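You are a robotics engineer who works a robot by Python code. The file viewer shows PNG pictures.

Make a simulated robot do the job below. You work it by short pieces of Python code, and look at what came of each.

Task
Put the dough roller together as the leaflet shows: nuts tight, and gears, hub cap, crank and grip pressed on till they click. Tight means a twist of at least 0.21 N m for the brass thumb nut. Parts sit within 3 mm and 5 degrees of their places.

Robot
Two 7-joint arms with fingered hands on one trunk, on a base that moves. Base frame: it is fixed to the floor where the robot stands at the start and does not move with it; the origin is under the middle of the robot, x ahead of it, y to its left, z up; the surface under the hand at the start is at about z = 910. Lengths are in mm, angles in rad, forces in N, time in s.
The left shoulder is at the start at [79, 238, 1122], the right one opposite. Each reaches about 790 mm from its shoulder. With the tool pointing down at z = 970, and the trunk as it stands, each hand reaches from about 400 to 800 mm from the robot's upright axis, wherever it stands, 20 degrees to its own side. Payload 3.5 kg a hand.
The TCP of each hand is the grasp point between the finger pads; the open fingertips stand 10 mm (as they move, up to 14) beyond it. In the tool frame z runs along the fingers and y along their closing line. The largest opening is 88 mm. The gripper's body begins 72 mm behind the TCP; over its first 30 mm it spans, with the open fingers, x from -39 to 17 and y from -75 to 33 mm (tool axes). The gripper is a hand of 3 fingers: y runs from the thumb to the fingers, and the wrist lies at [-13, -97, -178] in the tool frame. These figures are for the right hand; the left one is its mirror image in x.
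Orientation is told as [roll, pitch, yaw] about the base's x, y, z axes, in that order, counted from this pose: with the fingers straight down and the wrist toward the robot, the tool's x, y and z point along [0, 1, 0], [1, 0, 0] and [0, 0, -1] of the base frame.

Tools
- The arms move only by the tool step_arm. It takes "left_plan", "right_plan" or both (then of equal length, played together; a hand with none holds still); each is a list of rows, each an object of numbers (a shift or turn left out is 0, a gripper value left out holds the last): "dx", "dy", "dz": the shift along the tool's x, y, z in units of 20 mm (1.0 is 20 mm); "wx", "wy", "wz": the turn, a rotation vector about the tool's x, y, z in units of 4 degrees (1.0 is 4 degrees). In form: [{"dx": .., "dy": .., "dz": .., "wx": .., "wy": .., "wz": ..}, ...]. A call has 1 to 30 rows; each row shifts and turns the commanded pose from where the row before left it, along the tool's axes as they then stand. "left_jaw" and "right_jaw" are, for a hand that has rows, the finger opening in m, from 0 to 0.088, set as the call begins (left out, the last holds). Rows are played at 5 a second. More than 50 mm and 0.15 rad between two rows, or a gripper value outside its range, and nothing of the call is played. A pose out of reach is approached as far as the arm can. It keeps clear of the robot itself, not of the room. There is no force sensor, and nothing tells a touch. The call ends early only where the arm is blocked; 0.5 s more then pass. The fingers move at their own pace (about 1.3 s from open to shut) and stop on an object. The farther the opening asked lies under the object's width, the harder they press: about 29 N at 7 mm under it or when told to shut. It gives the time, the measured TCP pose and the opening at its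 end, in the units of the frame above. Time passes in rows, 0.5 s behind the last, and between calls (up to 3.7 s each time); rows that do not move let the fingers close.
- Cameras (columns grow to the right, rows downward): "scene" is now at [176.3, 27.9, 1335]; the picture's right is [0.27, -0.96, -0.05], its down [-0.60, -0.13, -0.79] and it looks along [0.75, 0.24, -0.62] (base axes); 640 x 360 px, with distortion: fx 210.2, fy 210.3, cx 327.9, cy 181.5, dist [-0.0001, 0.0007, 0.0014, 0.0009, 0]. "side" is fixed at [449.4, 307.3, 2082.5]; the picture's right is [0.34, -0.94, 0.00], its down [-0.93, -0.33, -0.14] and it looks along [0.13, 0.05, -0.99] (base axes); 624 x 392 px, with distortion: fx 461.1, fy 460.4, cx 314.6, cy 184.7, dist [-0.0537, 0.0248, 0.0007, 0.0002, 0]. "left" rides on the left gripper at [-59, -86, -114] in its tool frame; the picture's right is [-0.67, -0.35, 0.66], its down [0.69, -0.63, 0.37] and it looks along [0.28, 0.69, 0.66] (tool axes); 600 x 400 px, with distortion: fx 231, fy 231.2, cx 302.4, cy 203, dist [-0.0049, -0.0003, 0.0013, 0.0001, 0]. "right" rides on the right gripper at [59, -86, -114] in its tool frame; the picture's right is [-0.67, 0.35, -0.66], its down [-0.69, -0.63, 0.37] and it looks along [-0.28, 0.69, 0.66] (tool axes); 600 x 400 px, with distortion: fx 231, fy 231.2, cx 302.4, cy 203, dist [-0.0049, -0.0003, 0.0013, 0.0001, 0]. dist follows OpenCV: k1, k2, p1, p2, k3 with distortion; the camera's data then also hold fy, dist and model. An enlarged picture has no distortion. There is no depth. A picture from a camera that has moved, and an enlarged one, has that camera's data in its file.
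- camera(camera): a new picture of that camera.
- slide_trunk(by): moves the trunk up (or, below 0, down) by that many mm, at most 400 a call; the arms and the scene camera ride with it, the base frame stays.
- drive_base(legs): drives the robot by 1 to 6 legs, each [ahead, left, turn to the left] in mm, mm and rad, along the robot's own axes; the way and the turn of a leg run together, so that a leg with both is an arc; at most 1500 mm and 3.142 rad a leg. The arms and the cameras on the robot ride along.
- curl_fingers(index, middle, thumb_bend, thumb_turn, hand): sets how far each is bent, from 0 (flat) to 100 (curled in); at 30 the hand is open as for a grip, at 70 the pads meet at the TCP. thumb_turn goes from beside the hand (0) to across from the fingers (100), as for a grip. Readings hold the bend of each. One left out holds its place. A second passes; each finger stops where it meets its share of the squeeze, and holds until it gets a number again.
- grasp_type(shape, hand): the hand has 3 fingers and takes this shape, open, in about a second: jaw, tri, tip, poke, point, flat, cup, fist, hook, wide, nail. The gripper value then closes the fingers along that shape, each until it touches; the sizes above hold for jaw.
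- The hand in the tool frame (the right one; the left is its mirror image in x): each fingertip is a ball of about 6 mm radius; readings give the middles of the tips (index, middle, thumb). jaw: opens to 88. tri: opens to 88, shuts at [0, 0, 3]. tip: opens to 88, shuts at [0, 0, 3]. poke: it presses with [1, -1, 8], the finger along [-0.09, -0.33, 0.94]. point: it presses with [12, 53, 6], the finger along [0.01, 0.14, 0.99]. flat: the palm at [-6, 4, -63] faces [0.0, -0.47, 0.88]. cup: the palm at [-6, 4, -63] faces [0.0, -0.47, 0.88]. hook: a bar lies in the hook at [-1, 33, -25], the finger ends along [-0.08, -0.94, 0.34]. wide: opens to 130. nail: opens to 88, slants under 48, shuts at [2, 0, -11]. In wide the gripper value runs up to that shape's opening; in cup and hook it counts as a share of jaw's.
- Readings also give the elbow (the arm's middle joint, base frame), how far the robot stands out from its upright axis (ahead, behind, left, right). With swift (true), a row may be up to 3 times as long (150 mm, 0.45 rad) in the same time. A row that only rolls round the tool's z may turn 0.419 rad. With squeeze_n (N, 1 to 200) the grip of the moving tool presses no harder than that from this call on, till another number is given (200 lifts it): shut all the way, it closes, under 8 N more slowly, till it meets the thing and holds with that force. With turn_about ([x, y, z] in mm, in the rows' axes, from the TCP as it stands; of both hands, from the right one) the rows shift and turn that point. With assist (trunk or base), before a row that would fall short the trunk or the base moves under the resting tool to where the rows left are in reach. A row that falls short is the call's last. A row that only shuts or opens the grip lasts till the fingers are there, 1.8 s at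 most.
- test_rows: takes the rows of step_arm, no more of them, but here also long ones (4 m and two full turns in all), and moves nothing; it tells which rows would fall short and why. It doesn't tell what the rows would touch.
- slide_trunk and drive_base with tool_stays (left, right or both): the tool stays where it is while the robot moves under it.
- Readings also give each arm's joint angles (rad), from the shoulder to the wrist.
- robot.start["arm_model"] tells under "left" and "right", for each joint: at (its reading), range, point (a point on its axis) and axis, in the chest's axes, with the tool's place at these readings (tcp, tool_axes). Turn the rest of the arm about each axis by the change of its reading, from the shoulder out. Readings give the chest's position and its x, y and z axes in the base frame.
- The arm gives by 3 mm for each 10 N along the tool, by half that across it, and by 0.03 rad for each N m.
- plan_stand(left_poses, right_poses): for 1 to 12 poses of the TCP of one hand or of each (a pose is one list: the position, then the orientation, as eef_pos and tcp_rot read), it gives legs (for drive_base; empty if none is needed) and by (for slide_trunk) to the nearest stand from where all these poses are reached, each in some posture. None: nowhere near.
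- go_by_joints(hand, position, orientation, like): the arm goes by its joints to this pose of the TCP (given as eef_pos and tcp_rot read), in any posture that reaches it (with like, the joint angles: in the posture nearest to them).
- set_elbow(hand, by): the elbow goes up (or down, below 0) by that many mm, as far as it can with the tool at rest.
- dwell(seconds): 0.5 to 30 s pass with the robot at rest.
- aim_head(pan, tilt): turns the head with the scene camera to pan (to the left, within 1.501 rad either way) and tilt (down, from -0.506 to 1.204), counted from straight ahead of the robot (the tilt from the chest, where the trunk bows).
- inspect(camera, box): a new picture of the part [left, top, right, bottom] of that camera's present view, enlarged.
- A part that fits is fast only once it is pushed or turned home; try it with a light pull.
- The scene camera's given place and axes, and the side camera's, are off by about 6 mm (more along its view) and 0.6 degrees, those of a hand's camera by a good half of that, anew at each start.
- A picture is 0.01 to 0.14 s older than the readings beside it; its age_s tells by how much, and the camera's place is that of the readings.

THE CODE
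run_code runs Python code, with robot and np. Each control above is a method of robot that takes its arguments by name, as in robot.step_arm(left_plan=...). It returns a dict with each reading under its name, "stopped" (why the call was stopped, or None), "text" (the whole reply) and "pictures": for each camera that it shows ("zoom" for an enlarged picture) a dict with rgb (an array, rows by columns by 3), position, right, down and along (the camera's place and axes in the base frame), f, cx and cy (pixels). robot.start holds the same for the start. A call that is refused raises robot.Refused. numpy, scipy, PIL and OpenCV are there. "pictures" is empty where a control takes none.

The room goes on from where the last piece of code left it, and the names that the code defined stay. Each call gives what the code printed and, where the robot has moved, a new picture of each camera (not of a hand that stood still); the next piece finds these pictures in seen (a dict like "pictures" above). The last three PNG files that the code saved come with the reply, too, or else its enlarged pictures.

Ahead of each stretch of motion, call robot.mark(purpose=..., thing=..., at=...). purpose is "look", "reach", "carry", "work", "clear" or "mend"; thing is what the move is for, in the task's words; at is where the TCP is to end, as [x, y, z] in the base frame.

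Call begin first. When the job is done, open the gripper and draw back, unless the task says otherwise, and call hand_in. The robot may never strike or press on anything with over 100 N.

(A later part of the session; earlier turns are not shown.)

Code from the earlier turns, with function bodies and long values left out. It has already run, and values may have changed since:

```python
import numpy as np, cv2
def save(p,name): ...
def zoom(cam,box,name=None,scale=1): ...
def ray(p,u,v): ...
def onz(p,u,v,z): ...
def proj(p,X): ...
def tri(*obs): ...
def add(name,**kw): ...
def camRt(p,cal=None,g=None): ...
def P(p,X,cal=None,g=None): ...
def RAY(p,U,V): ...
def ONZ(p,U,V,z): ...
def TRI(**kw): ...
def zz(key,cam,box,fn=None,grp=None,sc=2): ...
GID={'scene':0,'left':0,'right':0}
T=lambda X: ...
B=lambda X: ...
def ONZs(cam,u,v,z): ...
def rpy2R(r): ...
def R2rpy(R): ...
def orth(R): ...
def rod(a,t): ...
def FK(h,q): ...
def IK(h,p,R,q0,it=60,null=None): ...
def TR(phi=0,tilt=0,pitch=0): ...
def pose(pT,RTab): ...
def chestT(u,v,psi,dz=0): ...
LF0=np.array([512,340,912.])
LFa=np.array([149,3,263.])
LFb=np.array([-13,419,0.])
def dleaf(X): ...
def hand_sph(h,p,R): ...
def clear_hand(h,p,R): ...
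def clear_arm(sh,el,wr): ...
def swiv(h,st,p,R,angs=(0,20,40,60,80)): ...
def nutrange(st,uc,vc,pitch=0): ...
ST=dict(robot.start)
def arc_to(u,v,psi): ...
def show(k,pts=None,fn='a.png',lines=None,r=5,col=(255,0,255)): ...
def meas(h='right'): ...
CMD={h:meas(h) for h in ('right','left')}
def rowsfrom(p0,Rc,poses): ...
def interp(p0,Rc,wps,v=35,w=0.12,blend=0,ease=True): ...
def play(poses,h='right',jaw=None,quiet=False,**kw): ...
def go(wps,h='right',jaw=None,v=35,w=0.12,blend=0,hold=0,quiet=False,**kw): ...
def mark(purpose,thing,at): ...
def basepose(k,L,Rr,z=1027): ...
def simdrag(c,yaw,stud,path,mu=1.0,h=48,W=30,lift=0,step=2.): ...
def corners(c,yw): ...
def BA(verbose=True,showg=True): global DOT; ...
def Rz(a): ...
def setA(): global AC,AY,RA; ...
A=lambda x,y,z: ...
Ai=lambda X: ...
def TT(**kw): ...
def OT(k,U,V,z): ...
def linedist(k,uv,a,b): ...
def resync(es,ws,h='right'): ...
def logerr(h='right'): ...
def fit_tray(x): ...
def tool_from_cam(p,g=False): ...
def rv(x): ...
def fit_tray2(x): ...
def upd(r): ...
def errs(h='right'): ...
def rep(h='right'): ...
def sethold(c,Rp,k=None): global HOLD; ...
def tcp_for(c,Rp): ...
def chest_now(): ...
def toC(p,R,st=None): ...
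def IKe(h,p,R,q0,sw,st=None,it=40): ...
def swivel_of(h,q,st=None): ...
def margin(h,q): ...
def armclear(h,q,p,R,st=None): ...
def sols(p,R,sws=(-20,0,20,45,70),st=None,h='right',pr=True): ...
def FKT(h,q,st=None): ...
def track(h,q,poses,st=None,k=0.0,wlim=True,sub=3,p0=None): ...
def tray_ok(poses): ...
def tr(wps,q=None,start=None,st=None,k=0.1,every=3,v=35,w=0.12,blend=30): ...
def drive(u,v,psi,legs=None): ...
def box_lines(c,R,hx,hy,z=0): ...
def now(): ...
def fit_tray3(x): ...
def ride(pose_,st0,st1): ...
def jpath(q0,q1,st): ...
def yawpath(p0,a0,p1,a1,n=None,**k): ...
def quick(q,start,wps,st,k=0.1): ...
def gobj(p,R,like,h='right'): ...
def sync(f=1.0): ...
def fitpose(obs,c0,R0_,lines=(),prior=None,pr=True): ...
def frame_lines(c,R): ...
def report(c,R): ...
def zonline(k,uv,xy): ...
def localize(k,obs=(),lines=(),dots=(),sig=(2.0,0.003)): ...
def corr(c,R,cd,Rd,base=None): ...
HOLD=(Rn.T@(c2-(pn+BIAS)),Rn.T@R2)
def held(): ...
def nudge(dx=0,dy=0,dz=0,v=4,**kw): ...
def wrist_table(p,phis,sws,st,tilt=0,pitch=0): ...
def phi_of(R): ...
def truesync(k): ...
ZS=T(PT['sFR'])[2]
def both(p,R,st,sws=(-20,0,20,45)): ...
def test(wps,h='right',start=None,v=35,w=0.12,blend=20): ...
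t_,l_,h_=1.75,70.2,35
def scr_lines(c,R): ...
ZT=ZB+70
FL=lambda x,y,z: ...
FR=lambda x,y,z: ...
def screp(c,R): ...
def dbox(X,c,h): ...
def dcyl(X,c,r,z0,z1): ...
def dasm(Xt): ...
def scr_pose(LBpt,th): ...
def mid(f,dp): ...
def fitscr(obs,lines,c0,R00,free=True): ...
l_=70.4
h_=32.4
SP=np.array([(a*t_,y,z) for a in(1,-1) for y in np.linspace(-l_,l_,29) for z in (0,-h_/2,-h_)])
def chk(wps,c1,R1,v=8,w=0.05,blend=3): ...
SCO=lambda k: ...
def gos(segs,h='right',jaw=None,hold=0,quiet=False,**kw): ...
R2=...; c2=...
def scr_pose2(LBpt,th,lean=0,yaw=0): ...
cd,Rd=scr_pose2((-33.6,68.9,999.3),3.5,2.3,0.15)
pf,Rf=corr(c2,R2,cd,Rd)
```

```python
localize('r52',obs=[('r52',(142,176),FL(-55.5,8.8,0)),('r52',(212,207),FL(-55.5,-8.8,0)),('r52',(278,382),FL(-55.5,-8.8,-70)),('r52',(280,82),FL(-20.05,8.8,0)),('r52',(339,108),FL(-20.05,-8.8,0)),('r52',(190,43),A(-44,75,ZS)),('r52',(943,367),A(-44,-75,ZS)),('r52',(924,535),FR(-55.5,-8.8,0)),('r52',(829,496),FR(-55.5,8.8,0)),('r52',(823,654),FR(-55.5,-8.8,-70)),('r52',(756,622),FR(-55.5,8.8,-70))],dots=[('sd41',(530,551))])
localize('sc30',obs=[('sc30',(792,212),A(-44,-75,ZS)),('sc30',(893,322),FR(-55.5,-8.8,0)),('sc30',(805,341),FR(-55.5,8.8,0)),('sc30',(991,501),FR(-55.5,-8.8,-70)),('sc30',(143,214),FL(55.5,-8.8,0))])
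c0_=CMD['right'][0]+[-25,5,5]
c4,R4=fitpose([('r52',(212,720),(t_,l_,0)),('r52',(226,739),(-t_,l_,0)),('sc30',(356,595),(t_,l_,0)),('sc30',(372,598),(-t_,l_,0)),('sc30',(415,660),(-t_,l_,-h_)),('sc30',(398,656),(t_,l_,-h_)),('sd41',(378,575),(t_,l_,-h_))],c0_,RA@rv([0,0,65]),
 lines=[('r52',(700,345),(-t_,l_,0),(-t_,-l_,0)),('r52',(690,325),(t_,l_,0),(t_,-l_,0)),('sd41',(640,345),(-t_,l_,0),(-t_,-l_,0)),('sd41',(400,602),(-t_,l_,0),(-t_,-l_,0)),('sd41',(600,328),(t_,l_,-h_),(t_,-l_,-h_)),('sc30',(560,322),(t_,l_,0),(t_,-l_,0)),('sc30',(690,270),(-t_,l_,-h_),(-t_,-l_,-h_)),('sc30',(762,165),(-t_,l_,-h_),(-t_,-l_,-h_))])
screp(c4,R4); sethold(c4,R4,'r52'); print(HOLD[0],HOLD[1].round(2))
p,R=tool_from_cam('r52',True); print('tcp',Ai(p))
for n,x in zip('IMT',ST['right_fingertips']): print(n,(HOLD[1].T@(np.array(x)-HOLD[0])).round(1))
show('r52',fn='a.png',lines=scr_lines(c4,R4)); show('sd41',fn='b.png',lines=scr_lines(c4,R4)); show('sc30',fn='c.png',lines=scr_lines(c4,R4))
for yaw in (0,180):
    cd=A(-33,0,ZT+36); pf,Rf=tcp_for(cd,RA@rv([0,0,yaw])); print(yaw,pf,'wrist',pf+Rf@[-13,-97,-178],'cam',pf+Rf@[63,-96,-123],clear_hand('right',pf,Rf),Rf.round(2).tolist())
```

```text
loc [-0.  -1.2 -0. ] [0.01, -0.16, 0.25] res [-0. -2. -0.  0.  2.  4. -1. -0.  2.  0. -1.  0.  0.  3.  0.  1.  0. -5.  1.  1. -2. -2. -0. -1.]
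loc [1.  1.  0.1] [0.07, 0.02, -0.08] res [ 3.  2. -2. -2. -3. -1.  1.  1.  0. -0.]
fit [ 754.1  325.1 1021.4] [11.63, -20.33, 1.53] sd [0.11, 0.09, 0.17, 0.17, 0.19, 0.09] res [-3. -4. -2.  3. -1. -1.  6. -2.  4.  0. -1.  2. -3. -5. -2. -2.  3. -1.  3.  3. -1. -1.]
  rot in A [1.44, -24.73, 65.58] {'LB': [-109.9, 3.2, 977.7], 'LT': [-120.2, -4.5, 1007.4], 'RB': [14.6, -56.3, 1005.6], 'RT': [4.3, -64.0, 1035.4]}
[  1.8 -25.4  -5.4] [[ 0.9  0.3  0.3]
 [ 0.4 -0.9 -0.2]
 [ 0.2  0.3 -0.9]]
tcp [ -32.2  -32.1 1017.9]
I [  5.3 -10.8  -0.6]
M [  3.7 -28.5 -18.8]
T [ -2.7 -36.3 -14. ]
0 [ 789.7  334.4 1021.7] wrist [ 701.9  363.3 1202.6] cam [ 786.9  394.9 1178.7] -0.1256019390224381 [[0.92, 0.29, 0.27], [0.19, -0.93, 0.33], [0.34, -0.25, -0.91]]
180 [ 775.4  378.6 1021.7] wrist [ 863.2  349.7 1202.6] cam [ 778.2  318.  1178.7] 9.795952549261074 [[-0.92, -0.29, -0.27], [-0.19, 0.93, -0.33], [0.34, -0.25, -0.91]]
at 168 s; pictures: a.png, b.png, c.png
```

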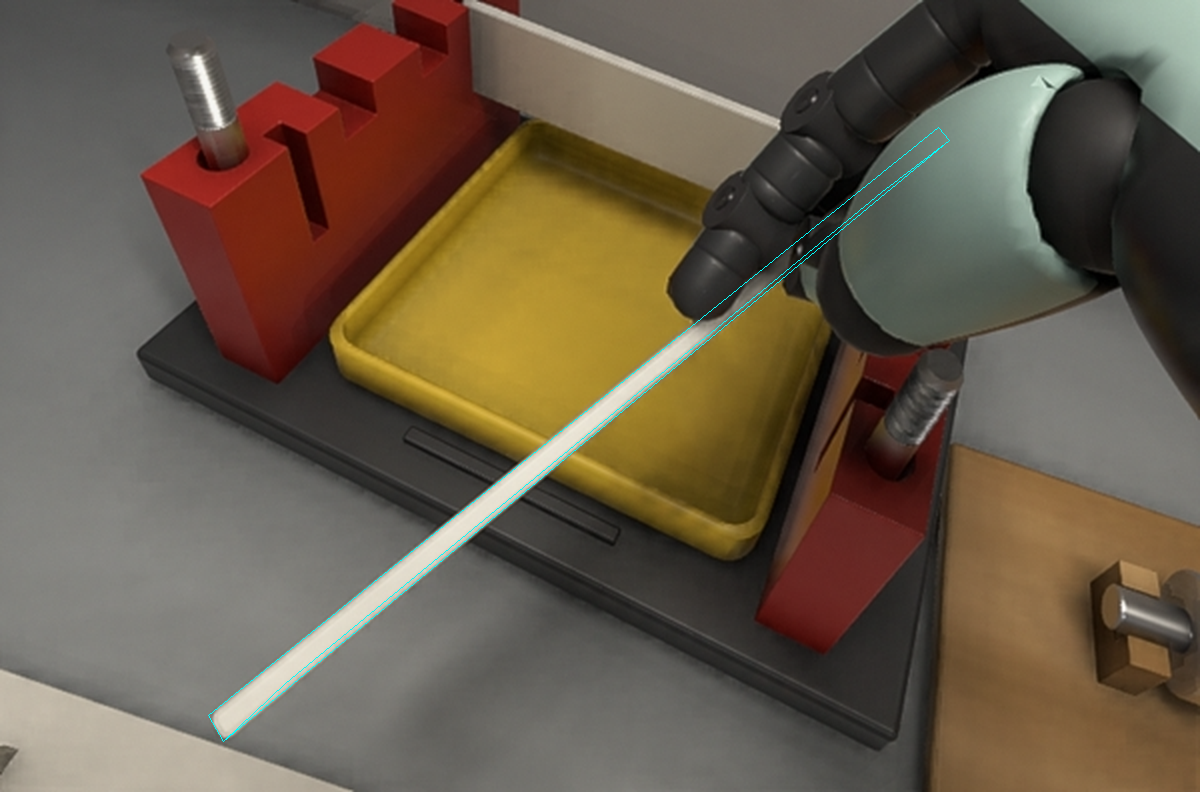

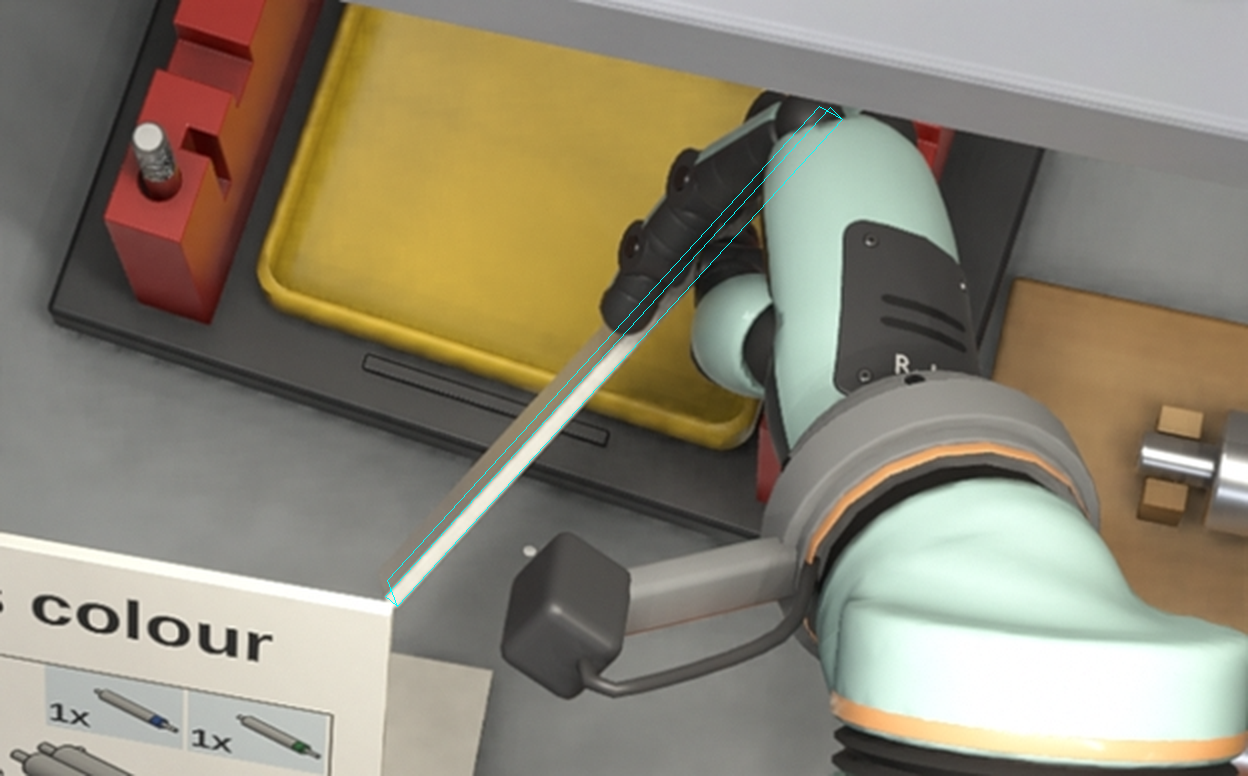

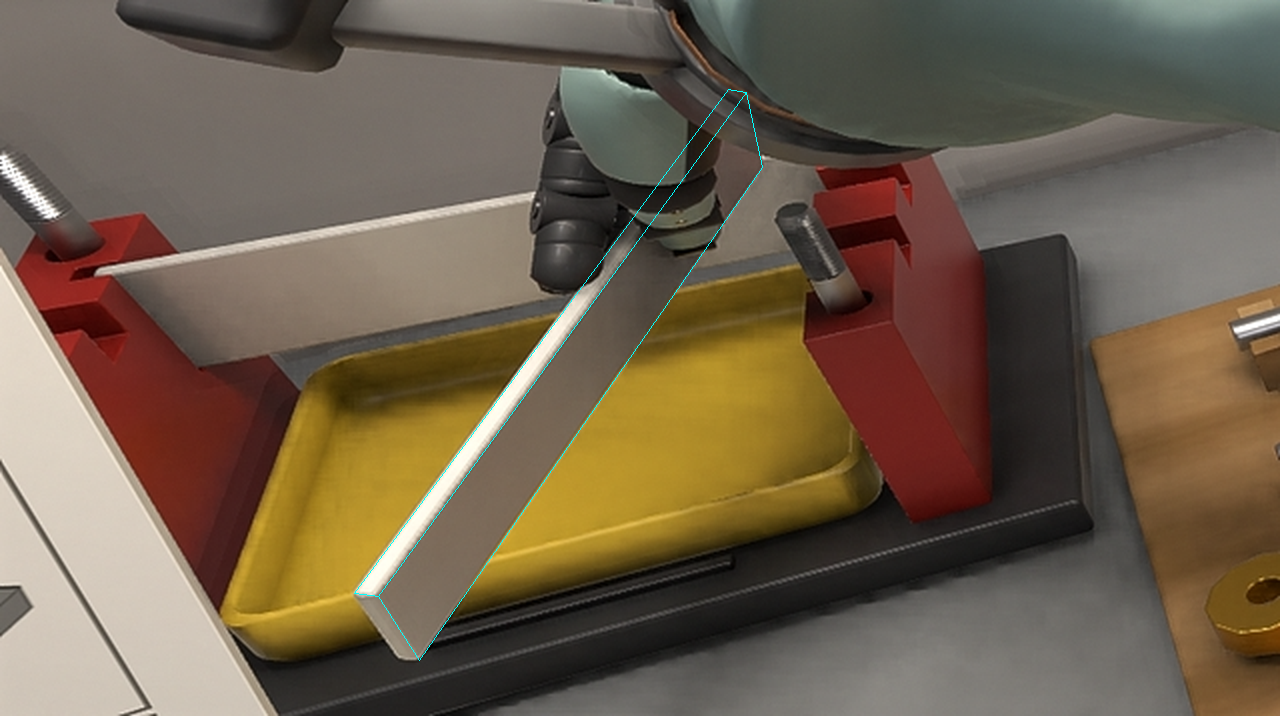

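```python
import json
print([ (j['range']) for j in robot.start['arm_model']['right']['joints']] if 'joints' in robot.start['arm_model']['right'] else robot.start['arm_model']['right'].keys())
print(LF0,LFa,LFb)
for roll,lean in [(0,0),(8,0),(8,4)]:
  for dz in (45,20):
    Rd=RA@rv([0,lean,0])@rv([roll,0,0]); cd=A(-33,0,ZT+dz-32)+Rd@[0,0,32]; pf,Rf=tcp_for(cd,Rd); print(roll,lean,dz,pf,'wrist',pf+Rf@[-13,-97,-178],round(clear_hand('right',pf,Rf)))
    both(pf,Rf,None,sws=(-30,0,30,60))
```

```text
dict_keys(['at', 'range', 'point', 'axis', 'slides', 'tcp', 'tool_axes'])
[512. 340. 912.] [149.   3. 263.] [-13. 419.   0.]
0 0 45 [ 789.7  334.4 1030.7] wrist [ 701.9  363.3 1211.6] 5
     +  -30:[1.7, 0.2, -0.7, 0.8, 2.8, 2.4, -1.8] c-7 | 0:[1.9, 0.3, -1.2, 0.8, -2.8, 2.2, -1.5] c0 | 30:[2.1, 0.3, -1.7, 0.8, -2.1, 1.9, -1.3] c5 | 60:[2.2, 0.3, -2.2, 0.8, -1.5, 1.6, -1.2] c5 |
     -  -30:[1.7, 0.2, -0.7, 0.8, 1.5, -2.4, -3.1] c-7 | 0:[1.9, 0.3, -1.2, 0.8, 1.9, -2.2, -3.1] c0 | 30:[2.1, 0.3, -1.7, 0.8, 2.2, -1.9, 3.0] c5 | 60:[2.2, 0.3, -2.2, 0.8, 2.6, -1.6, 2.9] c5 |
0 0 20 [ 789.7  334.4 1005.7] wrist [ 701.9  363.3 1186.6] -7
     +  -30:[1.7, 0.2, -0.8, 0.8, 2.8, 2.4, -1.7] c-16 | 0:[1.8, 0.3, -1.2, 0.8, -2.8, 2.1, -1.4] c-12 | 30:[2.0, 0.3, -1.7, 0.8, -2.1, 1.8, -1.2] c-10 | 60:[2.2, 0.3, -2.2, 0.8, -1.5, 1.5, -1.2] c-10 |
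     -  -30:[1.7, 0.2, -0.8, 0.8, 1.5, -2.4, -3.1] c-16 | 0:[1.8, 0.3, -1.2, 0.8, 1.8, -2.1, -3.1] c-12 | 30:[2.0, 0.3, -1.7, 0.8, 2.1, -1.8, 3.1] c-10 | 60:[2.2, 0.3, -2.2, 0.8, 2.5, -1.5, 2.9] c-10 |
8 0 45 [ 789.4  331.8 1027.6] wrist [ 698.9  335.5 1209.4] 2
     +  -30:[1.6, 0.3, -0.7, 1.0, 3.0, 2.4, -1.6] c2 | 0:[1.8, 0.4, -1.2, 1.0, -2.6, 2.0, -1.3] c2 | 30:[2.1, 0.5, -1.7, 1.0, -2.0, 1.7, -1.1] c2 | 60:[2.3, 0.4, -2.2, 1.0, -1.4, 1.4, -1.0] c2 |
     -  -30:[1.6, 0.3, -0.7, 1.0, 1.6, -2.4, -3.0] c2 | 0:[1.8, 0.4, -1.2, 1.0, 1.9, -2.0, -3.1] c2 | 30:[2.1, 0.5, -1.7, 1.0, 2.1, -1.7, 3.1] c2 | 60:[2.3, 0.4, -2.2, 1.0, 2.5, -1.4, 2.9] c2 |
8 0 20 [ 789.4  331.8 1002.6] wrist [ 698.9  335.5 1184.4] -10
     +  -30:[1.6, 0.3, -0.8, 1.0, 3.0, 2.3, -1.6] c-10 | 0:[1.8, 0.4, -1.2, 1.0, -2.6, 2.0, -1.2] c-10 | 30:[2.0, 0.5, -1.7, 1.0, -2.0, 1.6, -1.0] c-10 | 60:[2.2, 0.4, -2.2, 1.0, -1.4, 1.3, -1.0] c-10 |
     -  -30:[1.6, 0.3, -0.8, 1.0, 1.5, -2.3, -3.0] c-10 | 0:[1.8, 0.4, -1.2, 1.0, 1.8, -2.0, -3.1] c-10 | 30:[2.0, 0.5, -1.7, 1.0, 2.1, -1.6, 3.1] c-10 | 60:[2.2, 0.4, -2.2, 1.0, 2.5, -1.3, 2.9] c-10 |
8 4 45 [ 790.6  331.7 1026.9] wrist [ 712.9  334.  1214.6] 16
     +  -30:[1.7, 0.3, -0.7, 0.9, 3.0, 2.3, -1.7] c16 | 0:[1.8, 0.4, -1.2, 0.9, -2.6, 2.0, -1.4] c16 | 30:[2.1, 0.4, -1.7, 0.9, -1.9, 1.7, -1.2] c16 | 60:[2.2, 0.3, -2.2, 0.9, -1.3, 1.4, -1.2] c16 |
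     -  -30:[1.7, 0.3, -0.7, 0.9, 1.6, -2.3, -3.1] c16 | 0:[1.8, 0.4, -1.2, 0.9, 1.9, -2.0, 3.1] c16 | 30:[2.1, 0.4, -1.7, 0.9, 2.2, -1.7, 3.0] c16 | 60:[2.2, 0.3, -2.2, 0.9, 2.6, -1.4, 2.8] c16 |
8 4 20 [ 790.6  331.7 1001.9] wrist [ 712.9  334.  1189.6] 5
     +  -30:[1.6, 0.3, -0.8, 0.9, 3.0, 2.3, -1.6] c5 | 0:[1.8, 0.4, -1.2, 0.9, -2.6, 2.0, -1.3] c5 | 30:[2.0, 0.4, -1.7, 0.9, -1.9, 1.7, -1.1] c5 | 60:[2.2, 0.3, -2.2, 0.9, -1.3, 1.4, -1.1] c5 |
     -  -30:[1.6, 0.3, -0.8, 0.9, 1.6, -2.3, -3.1] c5 | 0:[1.8, 0.4, -1.2, 0.9, 1.9, -2.0, 3.1] c5 | 30:[2.0, 0.4, -1.7, 0.9, 2.2, -1.7, 3.0] c5 | 60:[2.2, 0.3, -2.2, 0.9, 2.6, -1.4, 2.8] c5 |
at 168 s; pictures: none, as the robot has not moved
```

```python
p0,R0c=CMD['right']
pm=np.array([770,-165,978.])
wm=[(A(-14,-36,1050),R0c),(A(-8,-45,1078),R0c),(A(-4,-200,1078),R0c),(np.array([790,-20,1040.]),TR(-3,36)),(pm+[0,10,20],TR(0,36)),(pm,TR(0,36))]
test(wm,blend=15)
for p,R in interp(*CMD['right'],wm,v=30,blend=12):
    c=p+R@HOLD[0];Rs=R@HOLD[1]; Xs=c+SP@Rs.T; fr,st=dasm(Xs); X,r=hand_sph('right',p,R); f2,s2=dasm(X)
    print(p.round(0),'scr',fr.min().round(1),st.min().round(1),'leaf',dleaf(Xs).min().round(0),'minz',Xs[:,2].min().round(0),'grip',dcyl(Xs,(633.3,-126),10.5,920,965).min().round(0),'hand',(np.minimum(f2,s2)-r).min().round(0),round(clear_hand('right',p,R)))
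```

```text
18 rows: every row is in reach | hand clr 19
    k 0.0 e0.00 st0.13 c19 [0.6, 1.4, -0.1, 1.1, 2.2, -1.3, 0.4]
    k 0.1 e0.00 st0.12 c19 [0.6, 1.3, -0.0, 1.1, 2.2, -1.3, 0.5]
    k 0.3 e0.00 st0.12 c19 [0.6, 1.3, 0.0, 1.1, 2.1, -1.4, 0.5]
[ 786.  321. 1032.] scr 21.8 23.4 leaf 111.0 minz 992.0 grip 447.0 hand 20.0 19
[ 799.  316. 1058.] scr 43.8 20.2 leaf 109.0 minz 1017.0 grip 453.0 hand 38.0 29
[ 802.  301. 1078.] scr 55.6 35.1 leaf 102.0 minz 1037.0 grip 447.0 hand 53.0 50
[ 800.  271. 1078.] scr 46.2 19.0 leaf 105.0 minz 1038.0 grip 421.0 hand 56.0 73
[ 797.  242. 1078.] scr 45.5 22.3 leaf 116.0 minz 1038.0 grip 395.0 hand 68.0 88
[ 795.  212. 1078.] scr 53.2 42.7 leaf 133.0 minz 1038.0 grip 370.0 hand 88.0 91
[ 793.  182. 1078.] scr 70.4 67.5 leaf 153.0 minz 1038.0 grip 344.0 hand 112.0 93
[ 790.  153. 1077.] scr 93.3 93.3 leaf 177.0 minz 1037.0 grip 318.0 hand 138.0 95
[ 790.  124. 1071.] scr 117.5 119.9 leaf 204.0 minz 1032.0 grip 292.0 hand 163.0 95
[ 790.   95. 1065.] scr 143.7 147.6 leaf 231.0 minz 1027.0 grip 265.0 hand 189.0 94
[ 790.   66. 1059.] scr 171.0 176.0 leaf 259.0 minz 1022.0 grip 239.0 hand 216.0 94
[ 790.   37. 1052.] scr 199.1 204.6 leaf 287.0 minz 1016.0 grip 212.0 hand 244.0 94
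[ 790.    8. 1046.] scr 227.7 233.4 leaf 316.0 minz 1011.0 grip 185.0 hand 270.0 93
[ 789.  -21. 1039.] scr 256.5 262.4 leaf 344.0 minz 1006.0 grip 158.0 hand 297.0 94
[ 786.  -50. 1031.] scr 285.7 291.7 leaf 372.0 minz 997.0 grip 130.0 hand 324.0 97
[ 781.  -78. 1022.] scr 315.1 321.1 leaf 399.0 minz 988.0 grip 102.0 hand 351.0 101
[ 777. -106. 1013.] scr 344.4 350.4 leaf 427.0 minz 980.0 grip 76.0 hand 377.0 105
[ 773. -134. 1005.] scr 373.7 379.7 leaf 454.0 minz 971.0 grip 54.0 hand 405.0 109
[ 770. -158.  991.] scr 398.7 404.6 leaf 479.0 minz 957.0 grip 42.0 hand 428.0 112
[ 770. -165.  978.] scr 405.6 411.5 leaf 487.0 minz 944.0 grip 40.0 hand 435.0 112
at 168 s; pictures: scene, side
```

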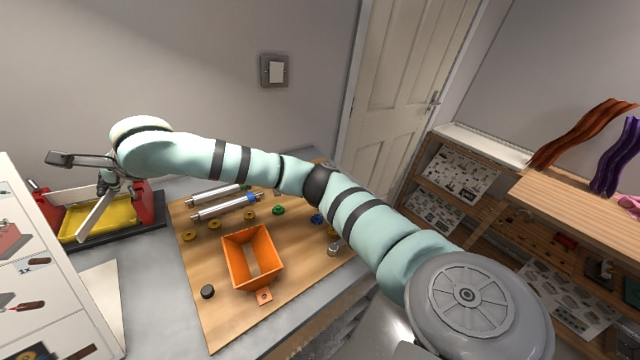

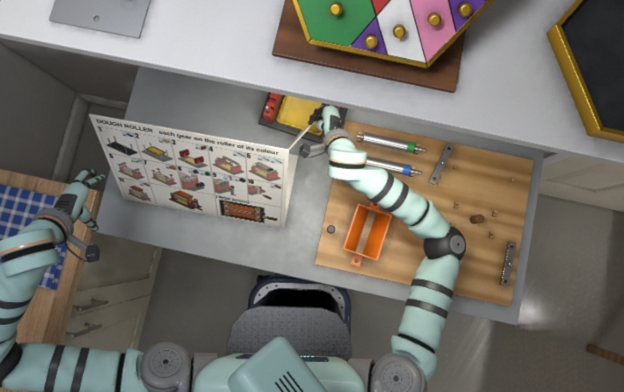

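```python
pm=np.array([774,-162,972.]); wm[-2]=(pm+[0,10,22],TR(0,36)); wm[-1]=(pm,TR(0,36))
mark('mend','scraper',pm)
gos([(wm[:2],18,0.1,8),(wm[2:],32,0.1,15)])
print(ST['right_bend'],ST['right_fingertips'])
zz('r53','right',[110,150,410,400],'a.png'); zz('sd42','side',[460,140,560,220],'b.png'); zz('sc31','scene',[280,120,400,205],'c.png')
```

```text
t=173.1 right cmd [ 774. -162.  972.] err [2.1 2.1 0.8] [0.02, -0.08, -0.15] eeferr [0.2 2.3 0.6] w 0.0 elb [ 391. -232. 1067.] q [0.58, 1.33, -0.09, 1.14, 2.21, -1.3, 0.44] 
[79.0, 70.0, 77.0, 100.0] [[3.2, -13.7, -7.5], [-9.6, 6.0, 2.3], [-15.9, 9.3, -6.3]]
at 173 s; pictures: scene, right, side, a.png, b.png, c.png
```

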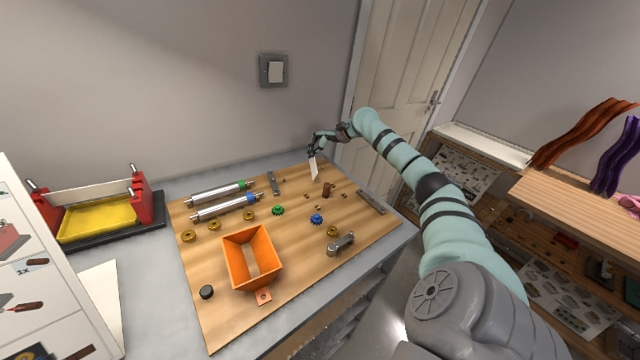

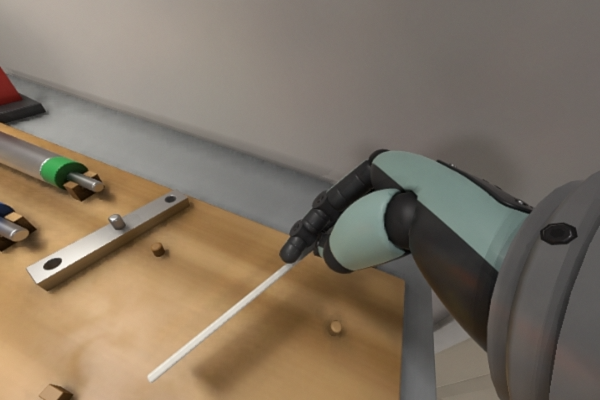

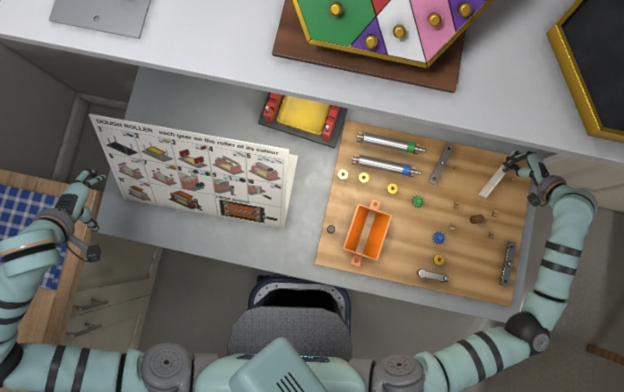

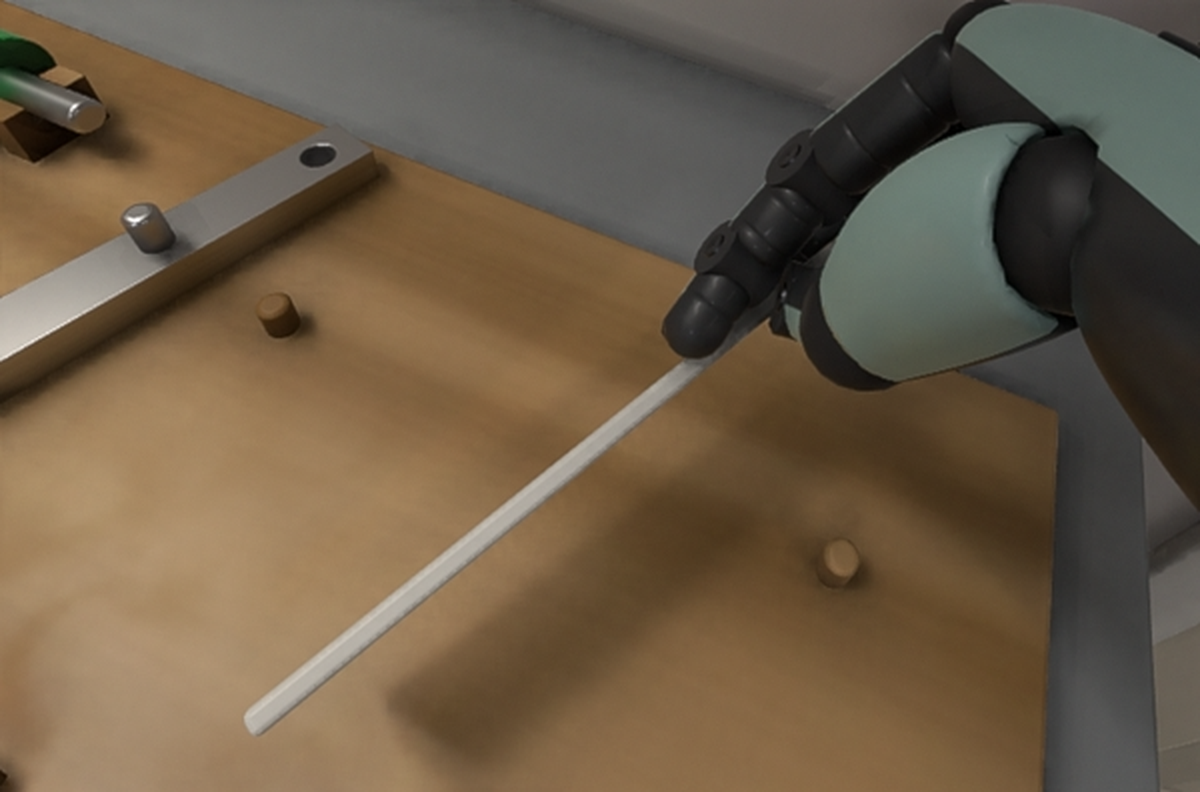

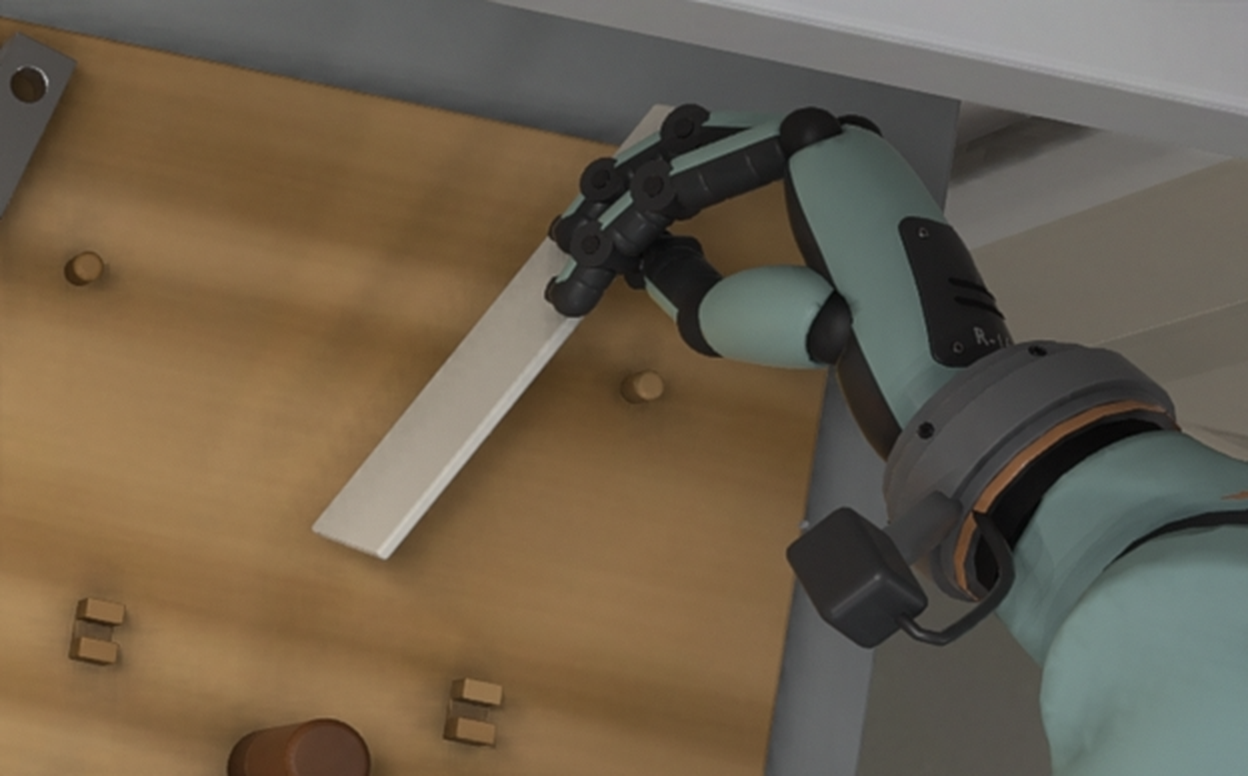

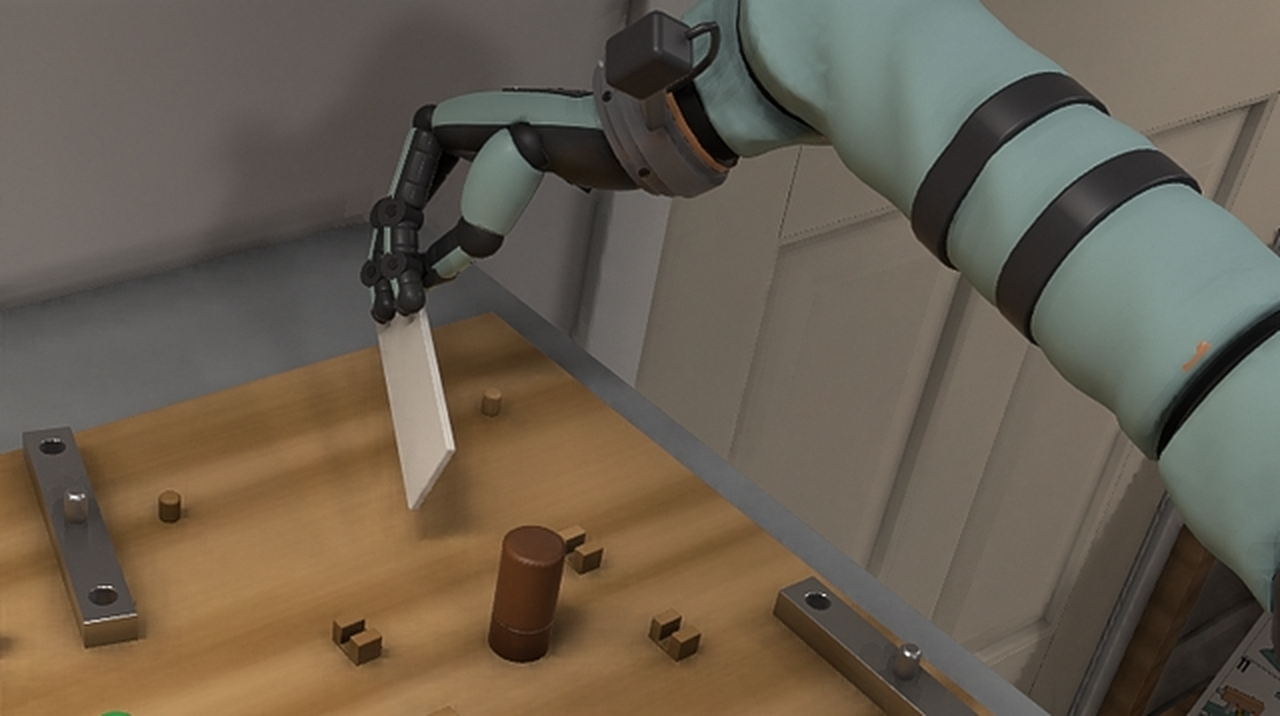

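```python
def curl(h='right',**k):
    r=upd(robot.curl_fingers(hand=h,**k)); GID[h]+=1; print(ST['t'],ST[h+'_bend'],ST[h+'_fingertips'],ST[h+'_gripper_width'],r['stopped']); return r
r=curl(index=75,middle=71,thumb_bend=73); print(r['text'][-400:])
zz('r54','right',[110,150,410,400],'a.png'); zz('sd43','side',[460,140,560,220],'b.png'); zz('sc32','scene',[280,120,400,205],'c.png')
```

```text
174.4 [75.0, 65.0, 75.0, 100.0] [[3.8, -7.8, -2.0], [-7.7, 9.7, 4.9], [-19.5, 14.3, -10.3]] 17.8 None

right_joint angles: [0.585, 1.332, -0.086, 1.143, 2.21, -1.304, 0.445]
right_elbow: [420.6, -178.3, 1066.0]
trunk travel left (down, up): [-201.0, 253.0]
robot x, y, heading: [95.5, 260.6, 0.302]
stands out: [601.0, 263.0, 589.0, 663.0]
chest position: [119.6, 266.5, 1123.0]
chest axes: [[0.9389, 0.2984, -0.1717], [-0.3028, 0.9531, 0.0005], [0.1638, 0.0516, 0.9851]]
head pan, tilt: [-0.848, 0.55]
at 174 s; pictures: scene, right, side, a.png, b.png, c.png
```

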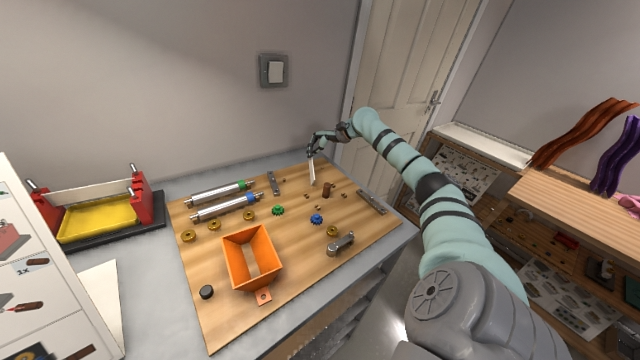

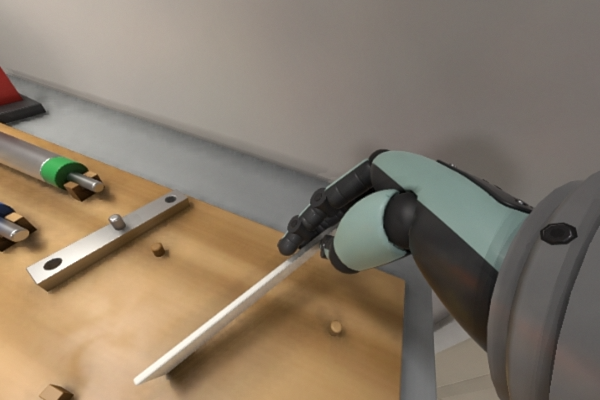

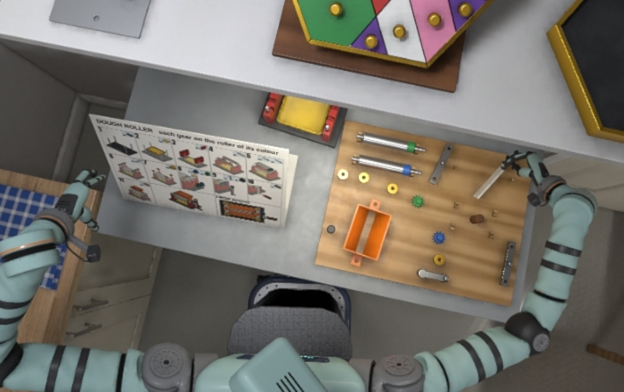

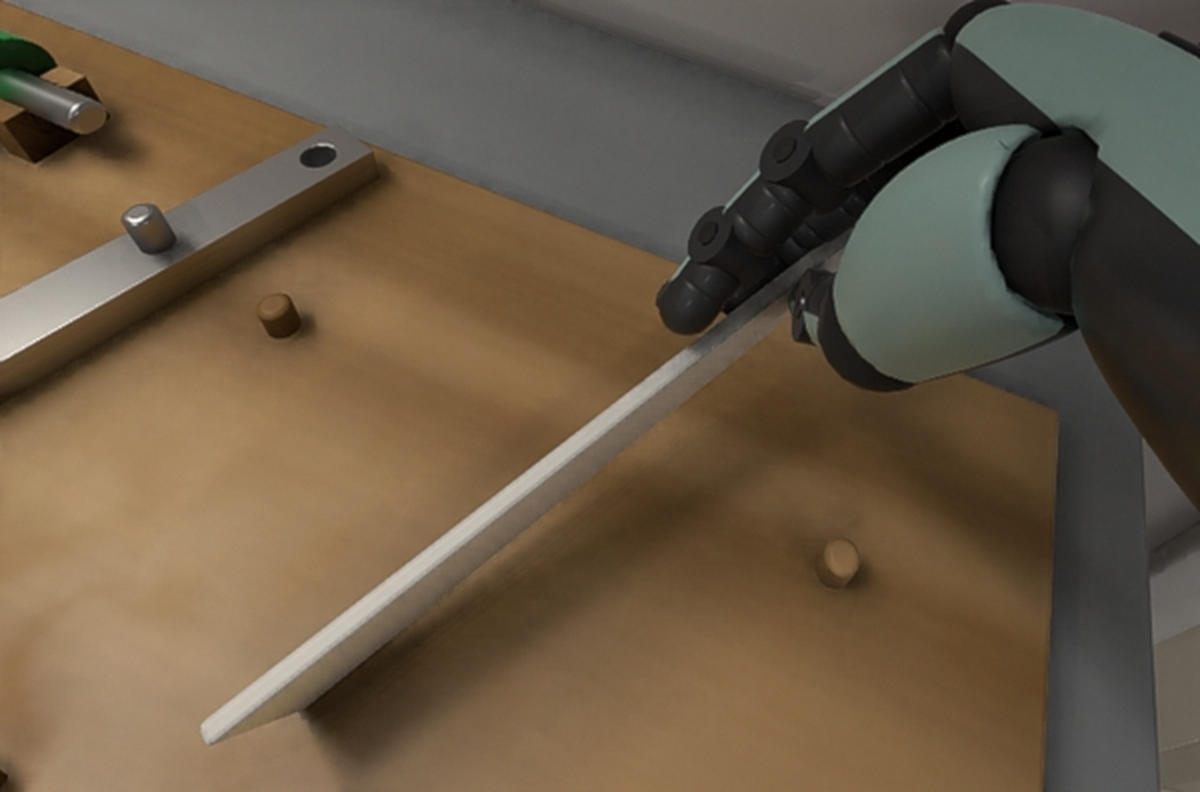

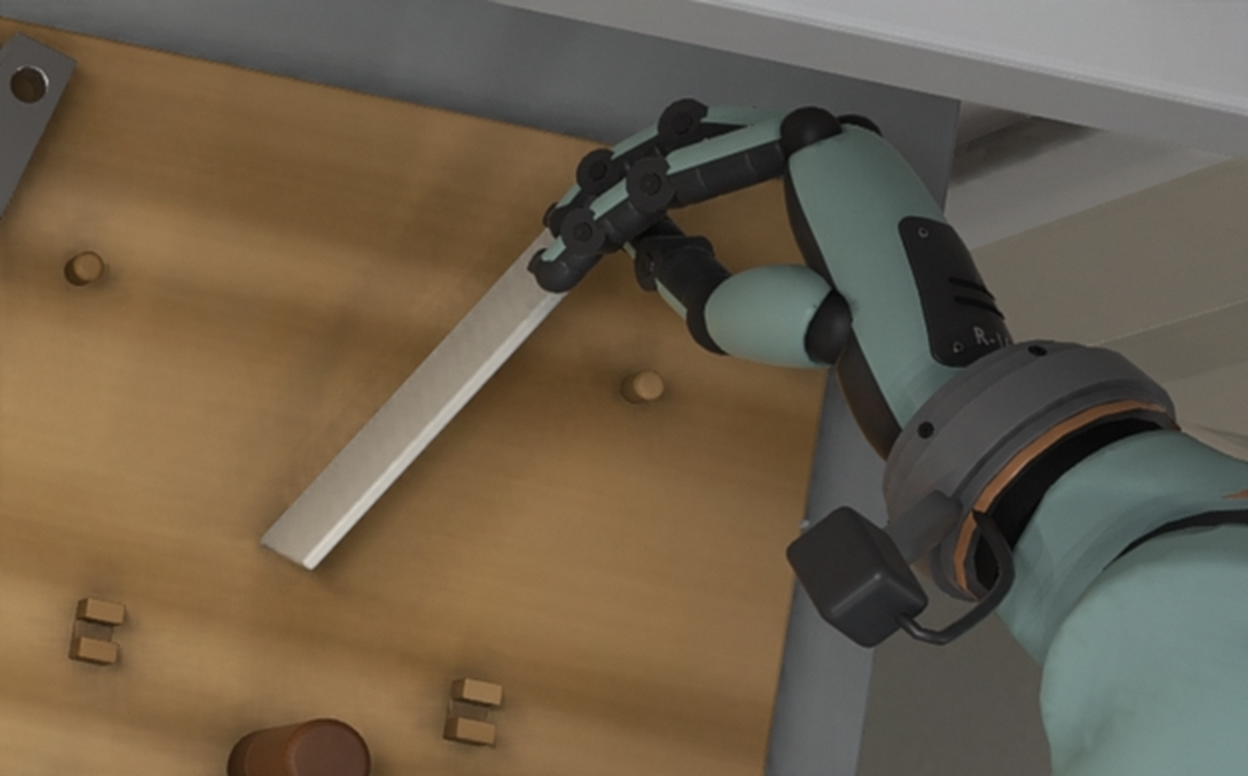

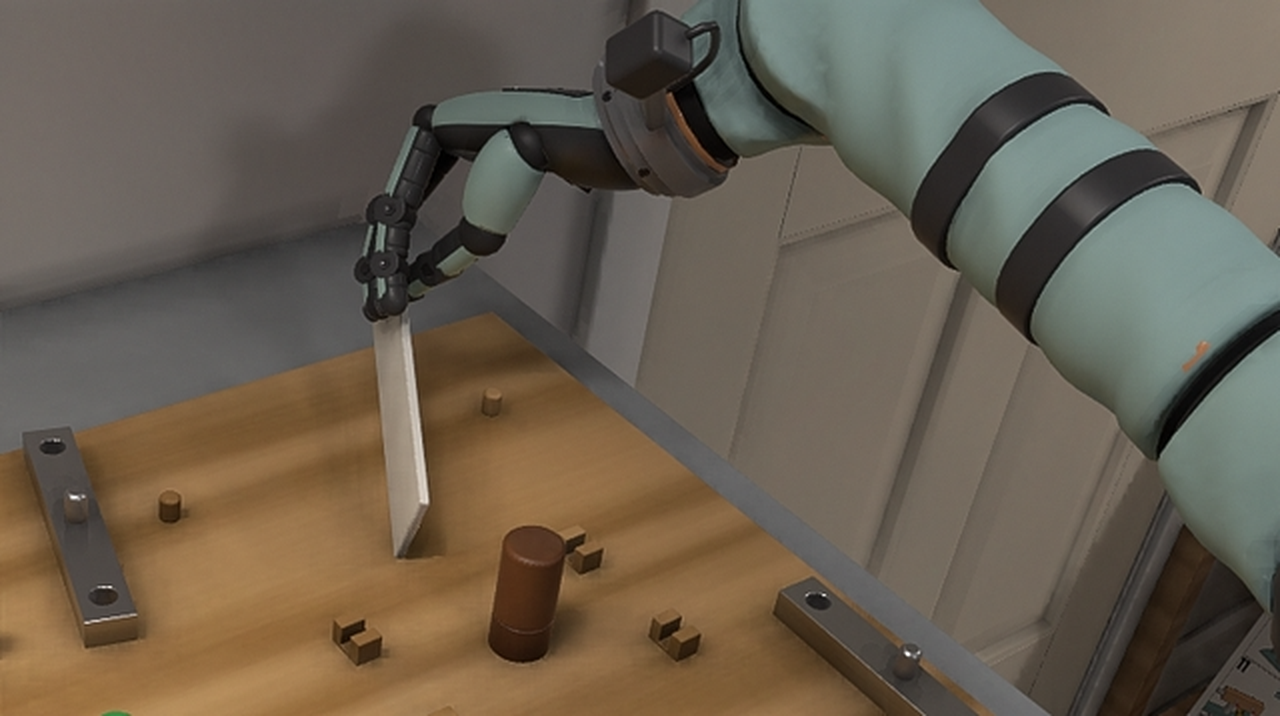

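```python
print(robot.start.keys()); print(r['text'][:1500])
zz('r55','right',[270,200,370,290],'a.png'); zz('sd44','side',[495,145,535,180],'b.png'); zz('sc33','scene',[300,125,345,165],'c.png')
```

```text
dict_keys(['stopped', 'text', 't', 'left_eef_pos', 'left_tcp_rot', 'left_gripper_width', 'left_shape', 'left_bend', 'left_fingertips', 'left_joint angles', 'left_elbow', 'right_eef_pos', 'right_tcp_rot', 'right_gripper_width', 'right_shape', 'right_bend', 'right_fingertips', 'right_joint angles', 'right_elbow', 'trunk travel left (down, up)', 'robot x, y, heading', 'stands out', 'chest position', 'chest axes', 'head pan, tilt', 'pictures', 'arm_model'])
t: 174.4
left_eef_pos: [386.1, 740.1, 1196.9]
left_tcp_rot: [0.001, 0.002, 0.307]
left_gripper_width: 87.7
left_shape: jaw
left_bend: [30.0, 30.0, 30.0, 97.0]
left_fingertips: [[-4.5, 49.4, 2.3], [9.3, 49.3, 2.6], [0.6, -50.8, 1.4]]
left_joint angles: [1.021, 1.871, -0.148, 1.941, 2.36, -1.85, 1.178]
left_elbow: [50.3, 791.6, 1227.4]
right_eef_pos: [788.2, -59.9, 972.7]
right_tcp_rot: [0.63, -0.001, 0.126]
right_gripper_width: 17.8
right_shape: fingers
right_bend: [75.0, 65.0, 75.0, 100.0]
right_fingertips: [[3.8, -7.8, -2.0], [-7.7, 9.7, 4.9], [-19.5, 14.3, -10.3]]
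right_joint angles: [0.585, 1.332, -0.086, 1.143, 2.21, -1.304, 0.445]
right_elbow: [420.6, -178.3, 1066.0]
trunk travel left (down, up): [-201.0, 253.0]
robot x, y, heading: [95.5, 260.6, 0.302]
stands out: [601.0, 263.0, 589.0, 663.0]
chest position: [119.6, 266.5, 1123.0]
chest axes: [[0.9389, 0.2984, -0.1717], [-0.3028, 0.9531, 0.0005], [0.1638, 0.0516, 0.9851]]
head pan, tilt: [-0.848, 0.55]
at 174 s; pictures: a.png, b.png, c.png
```

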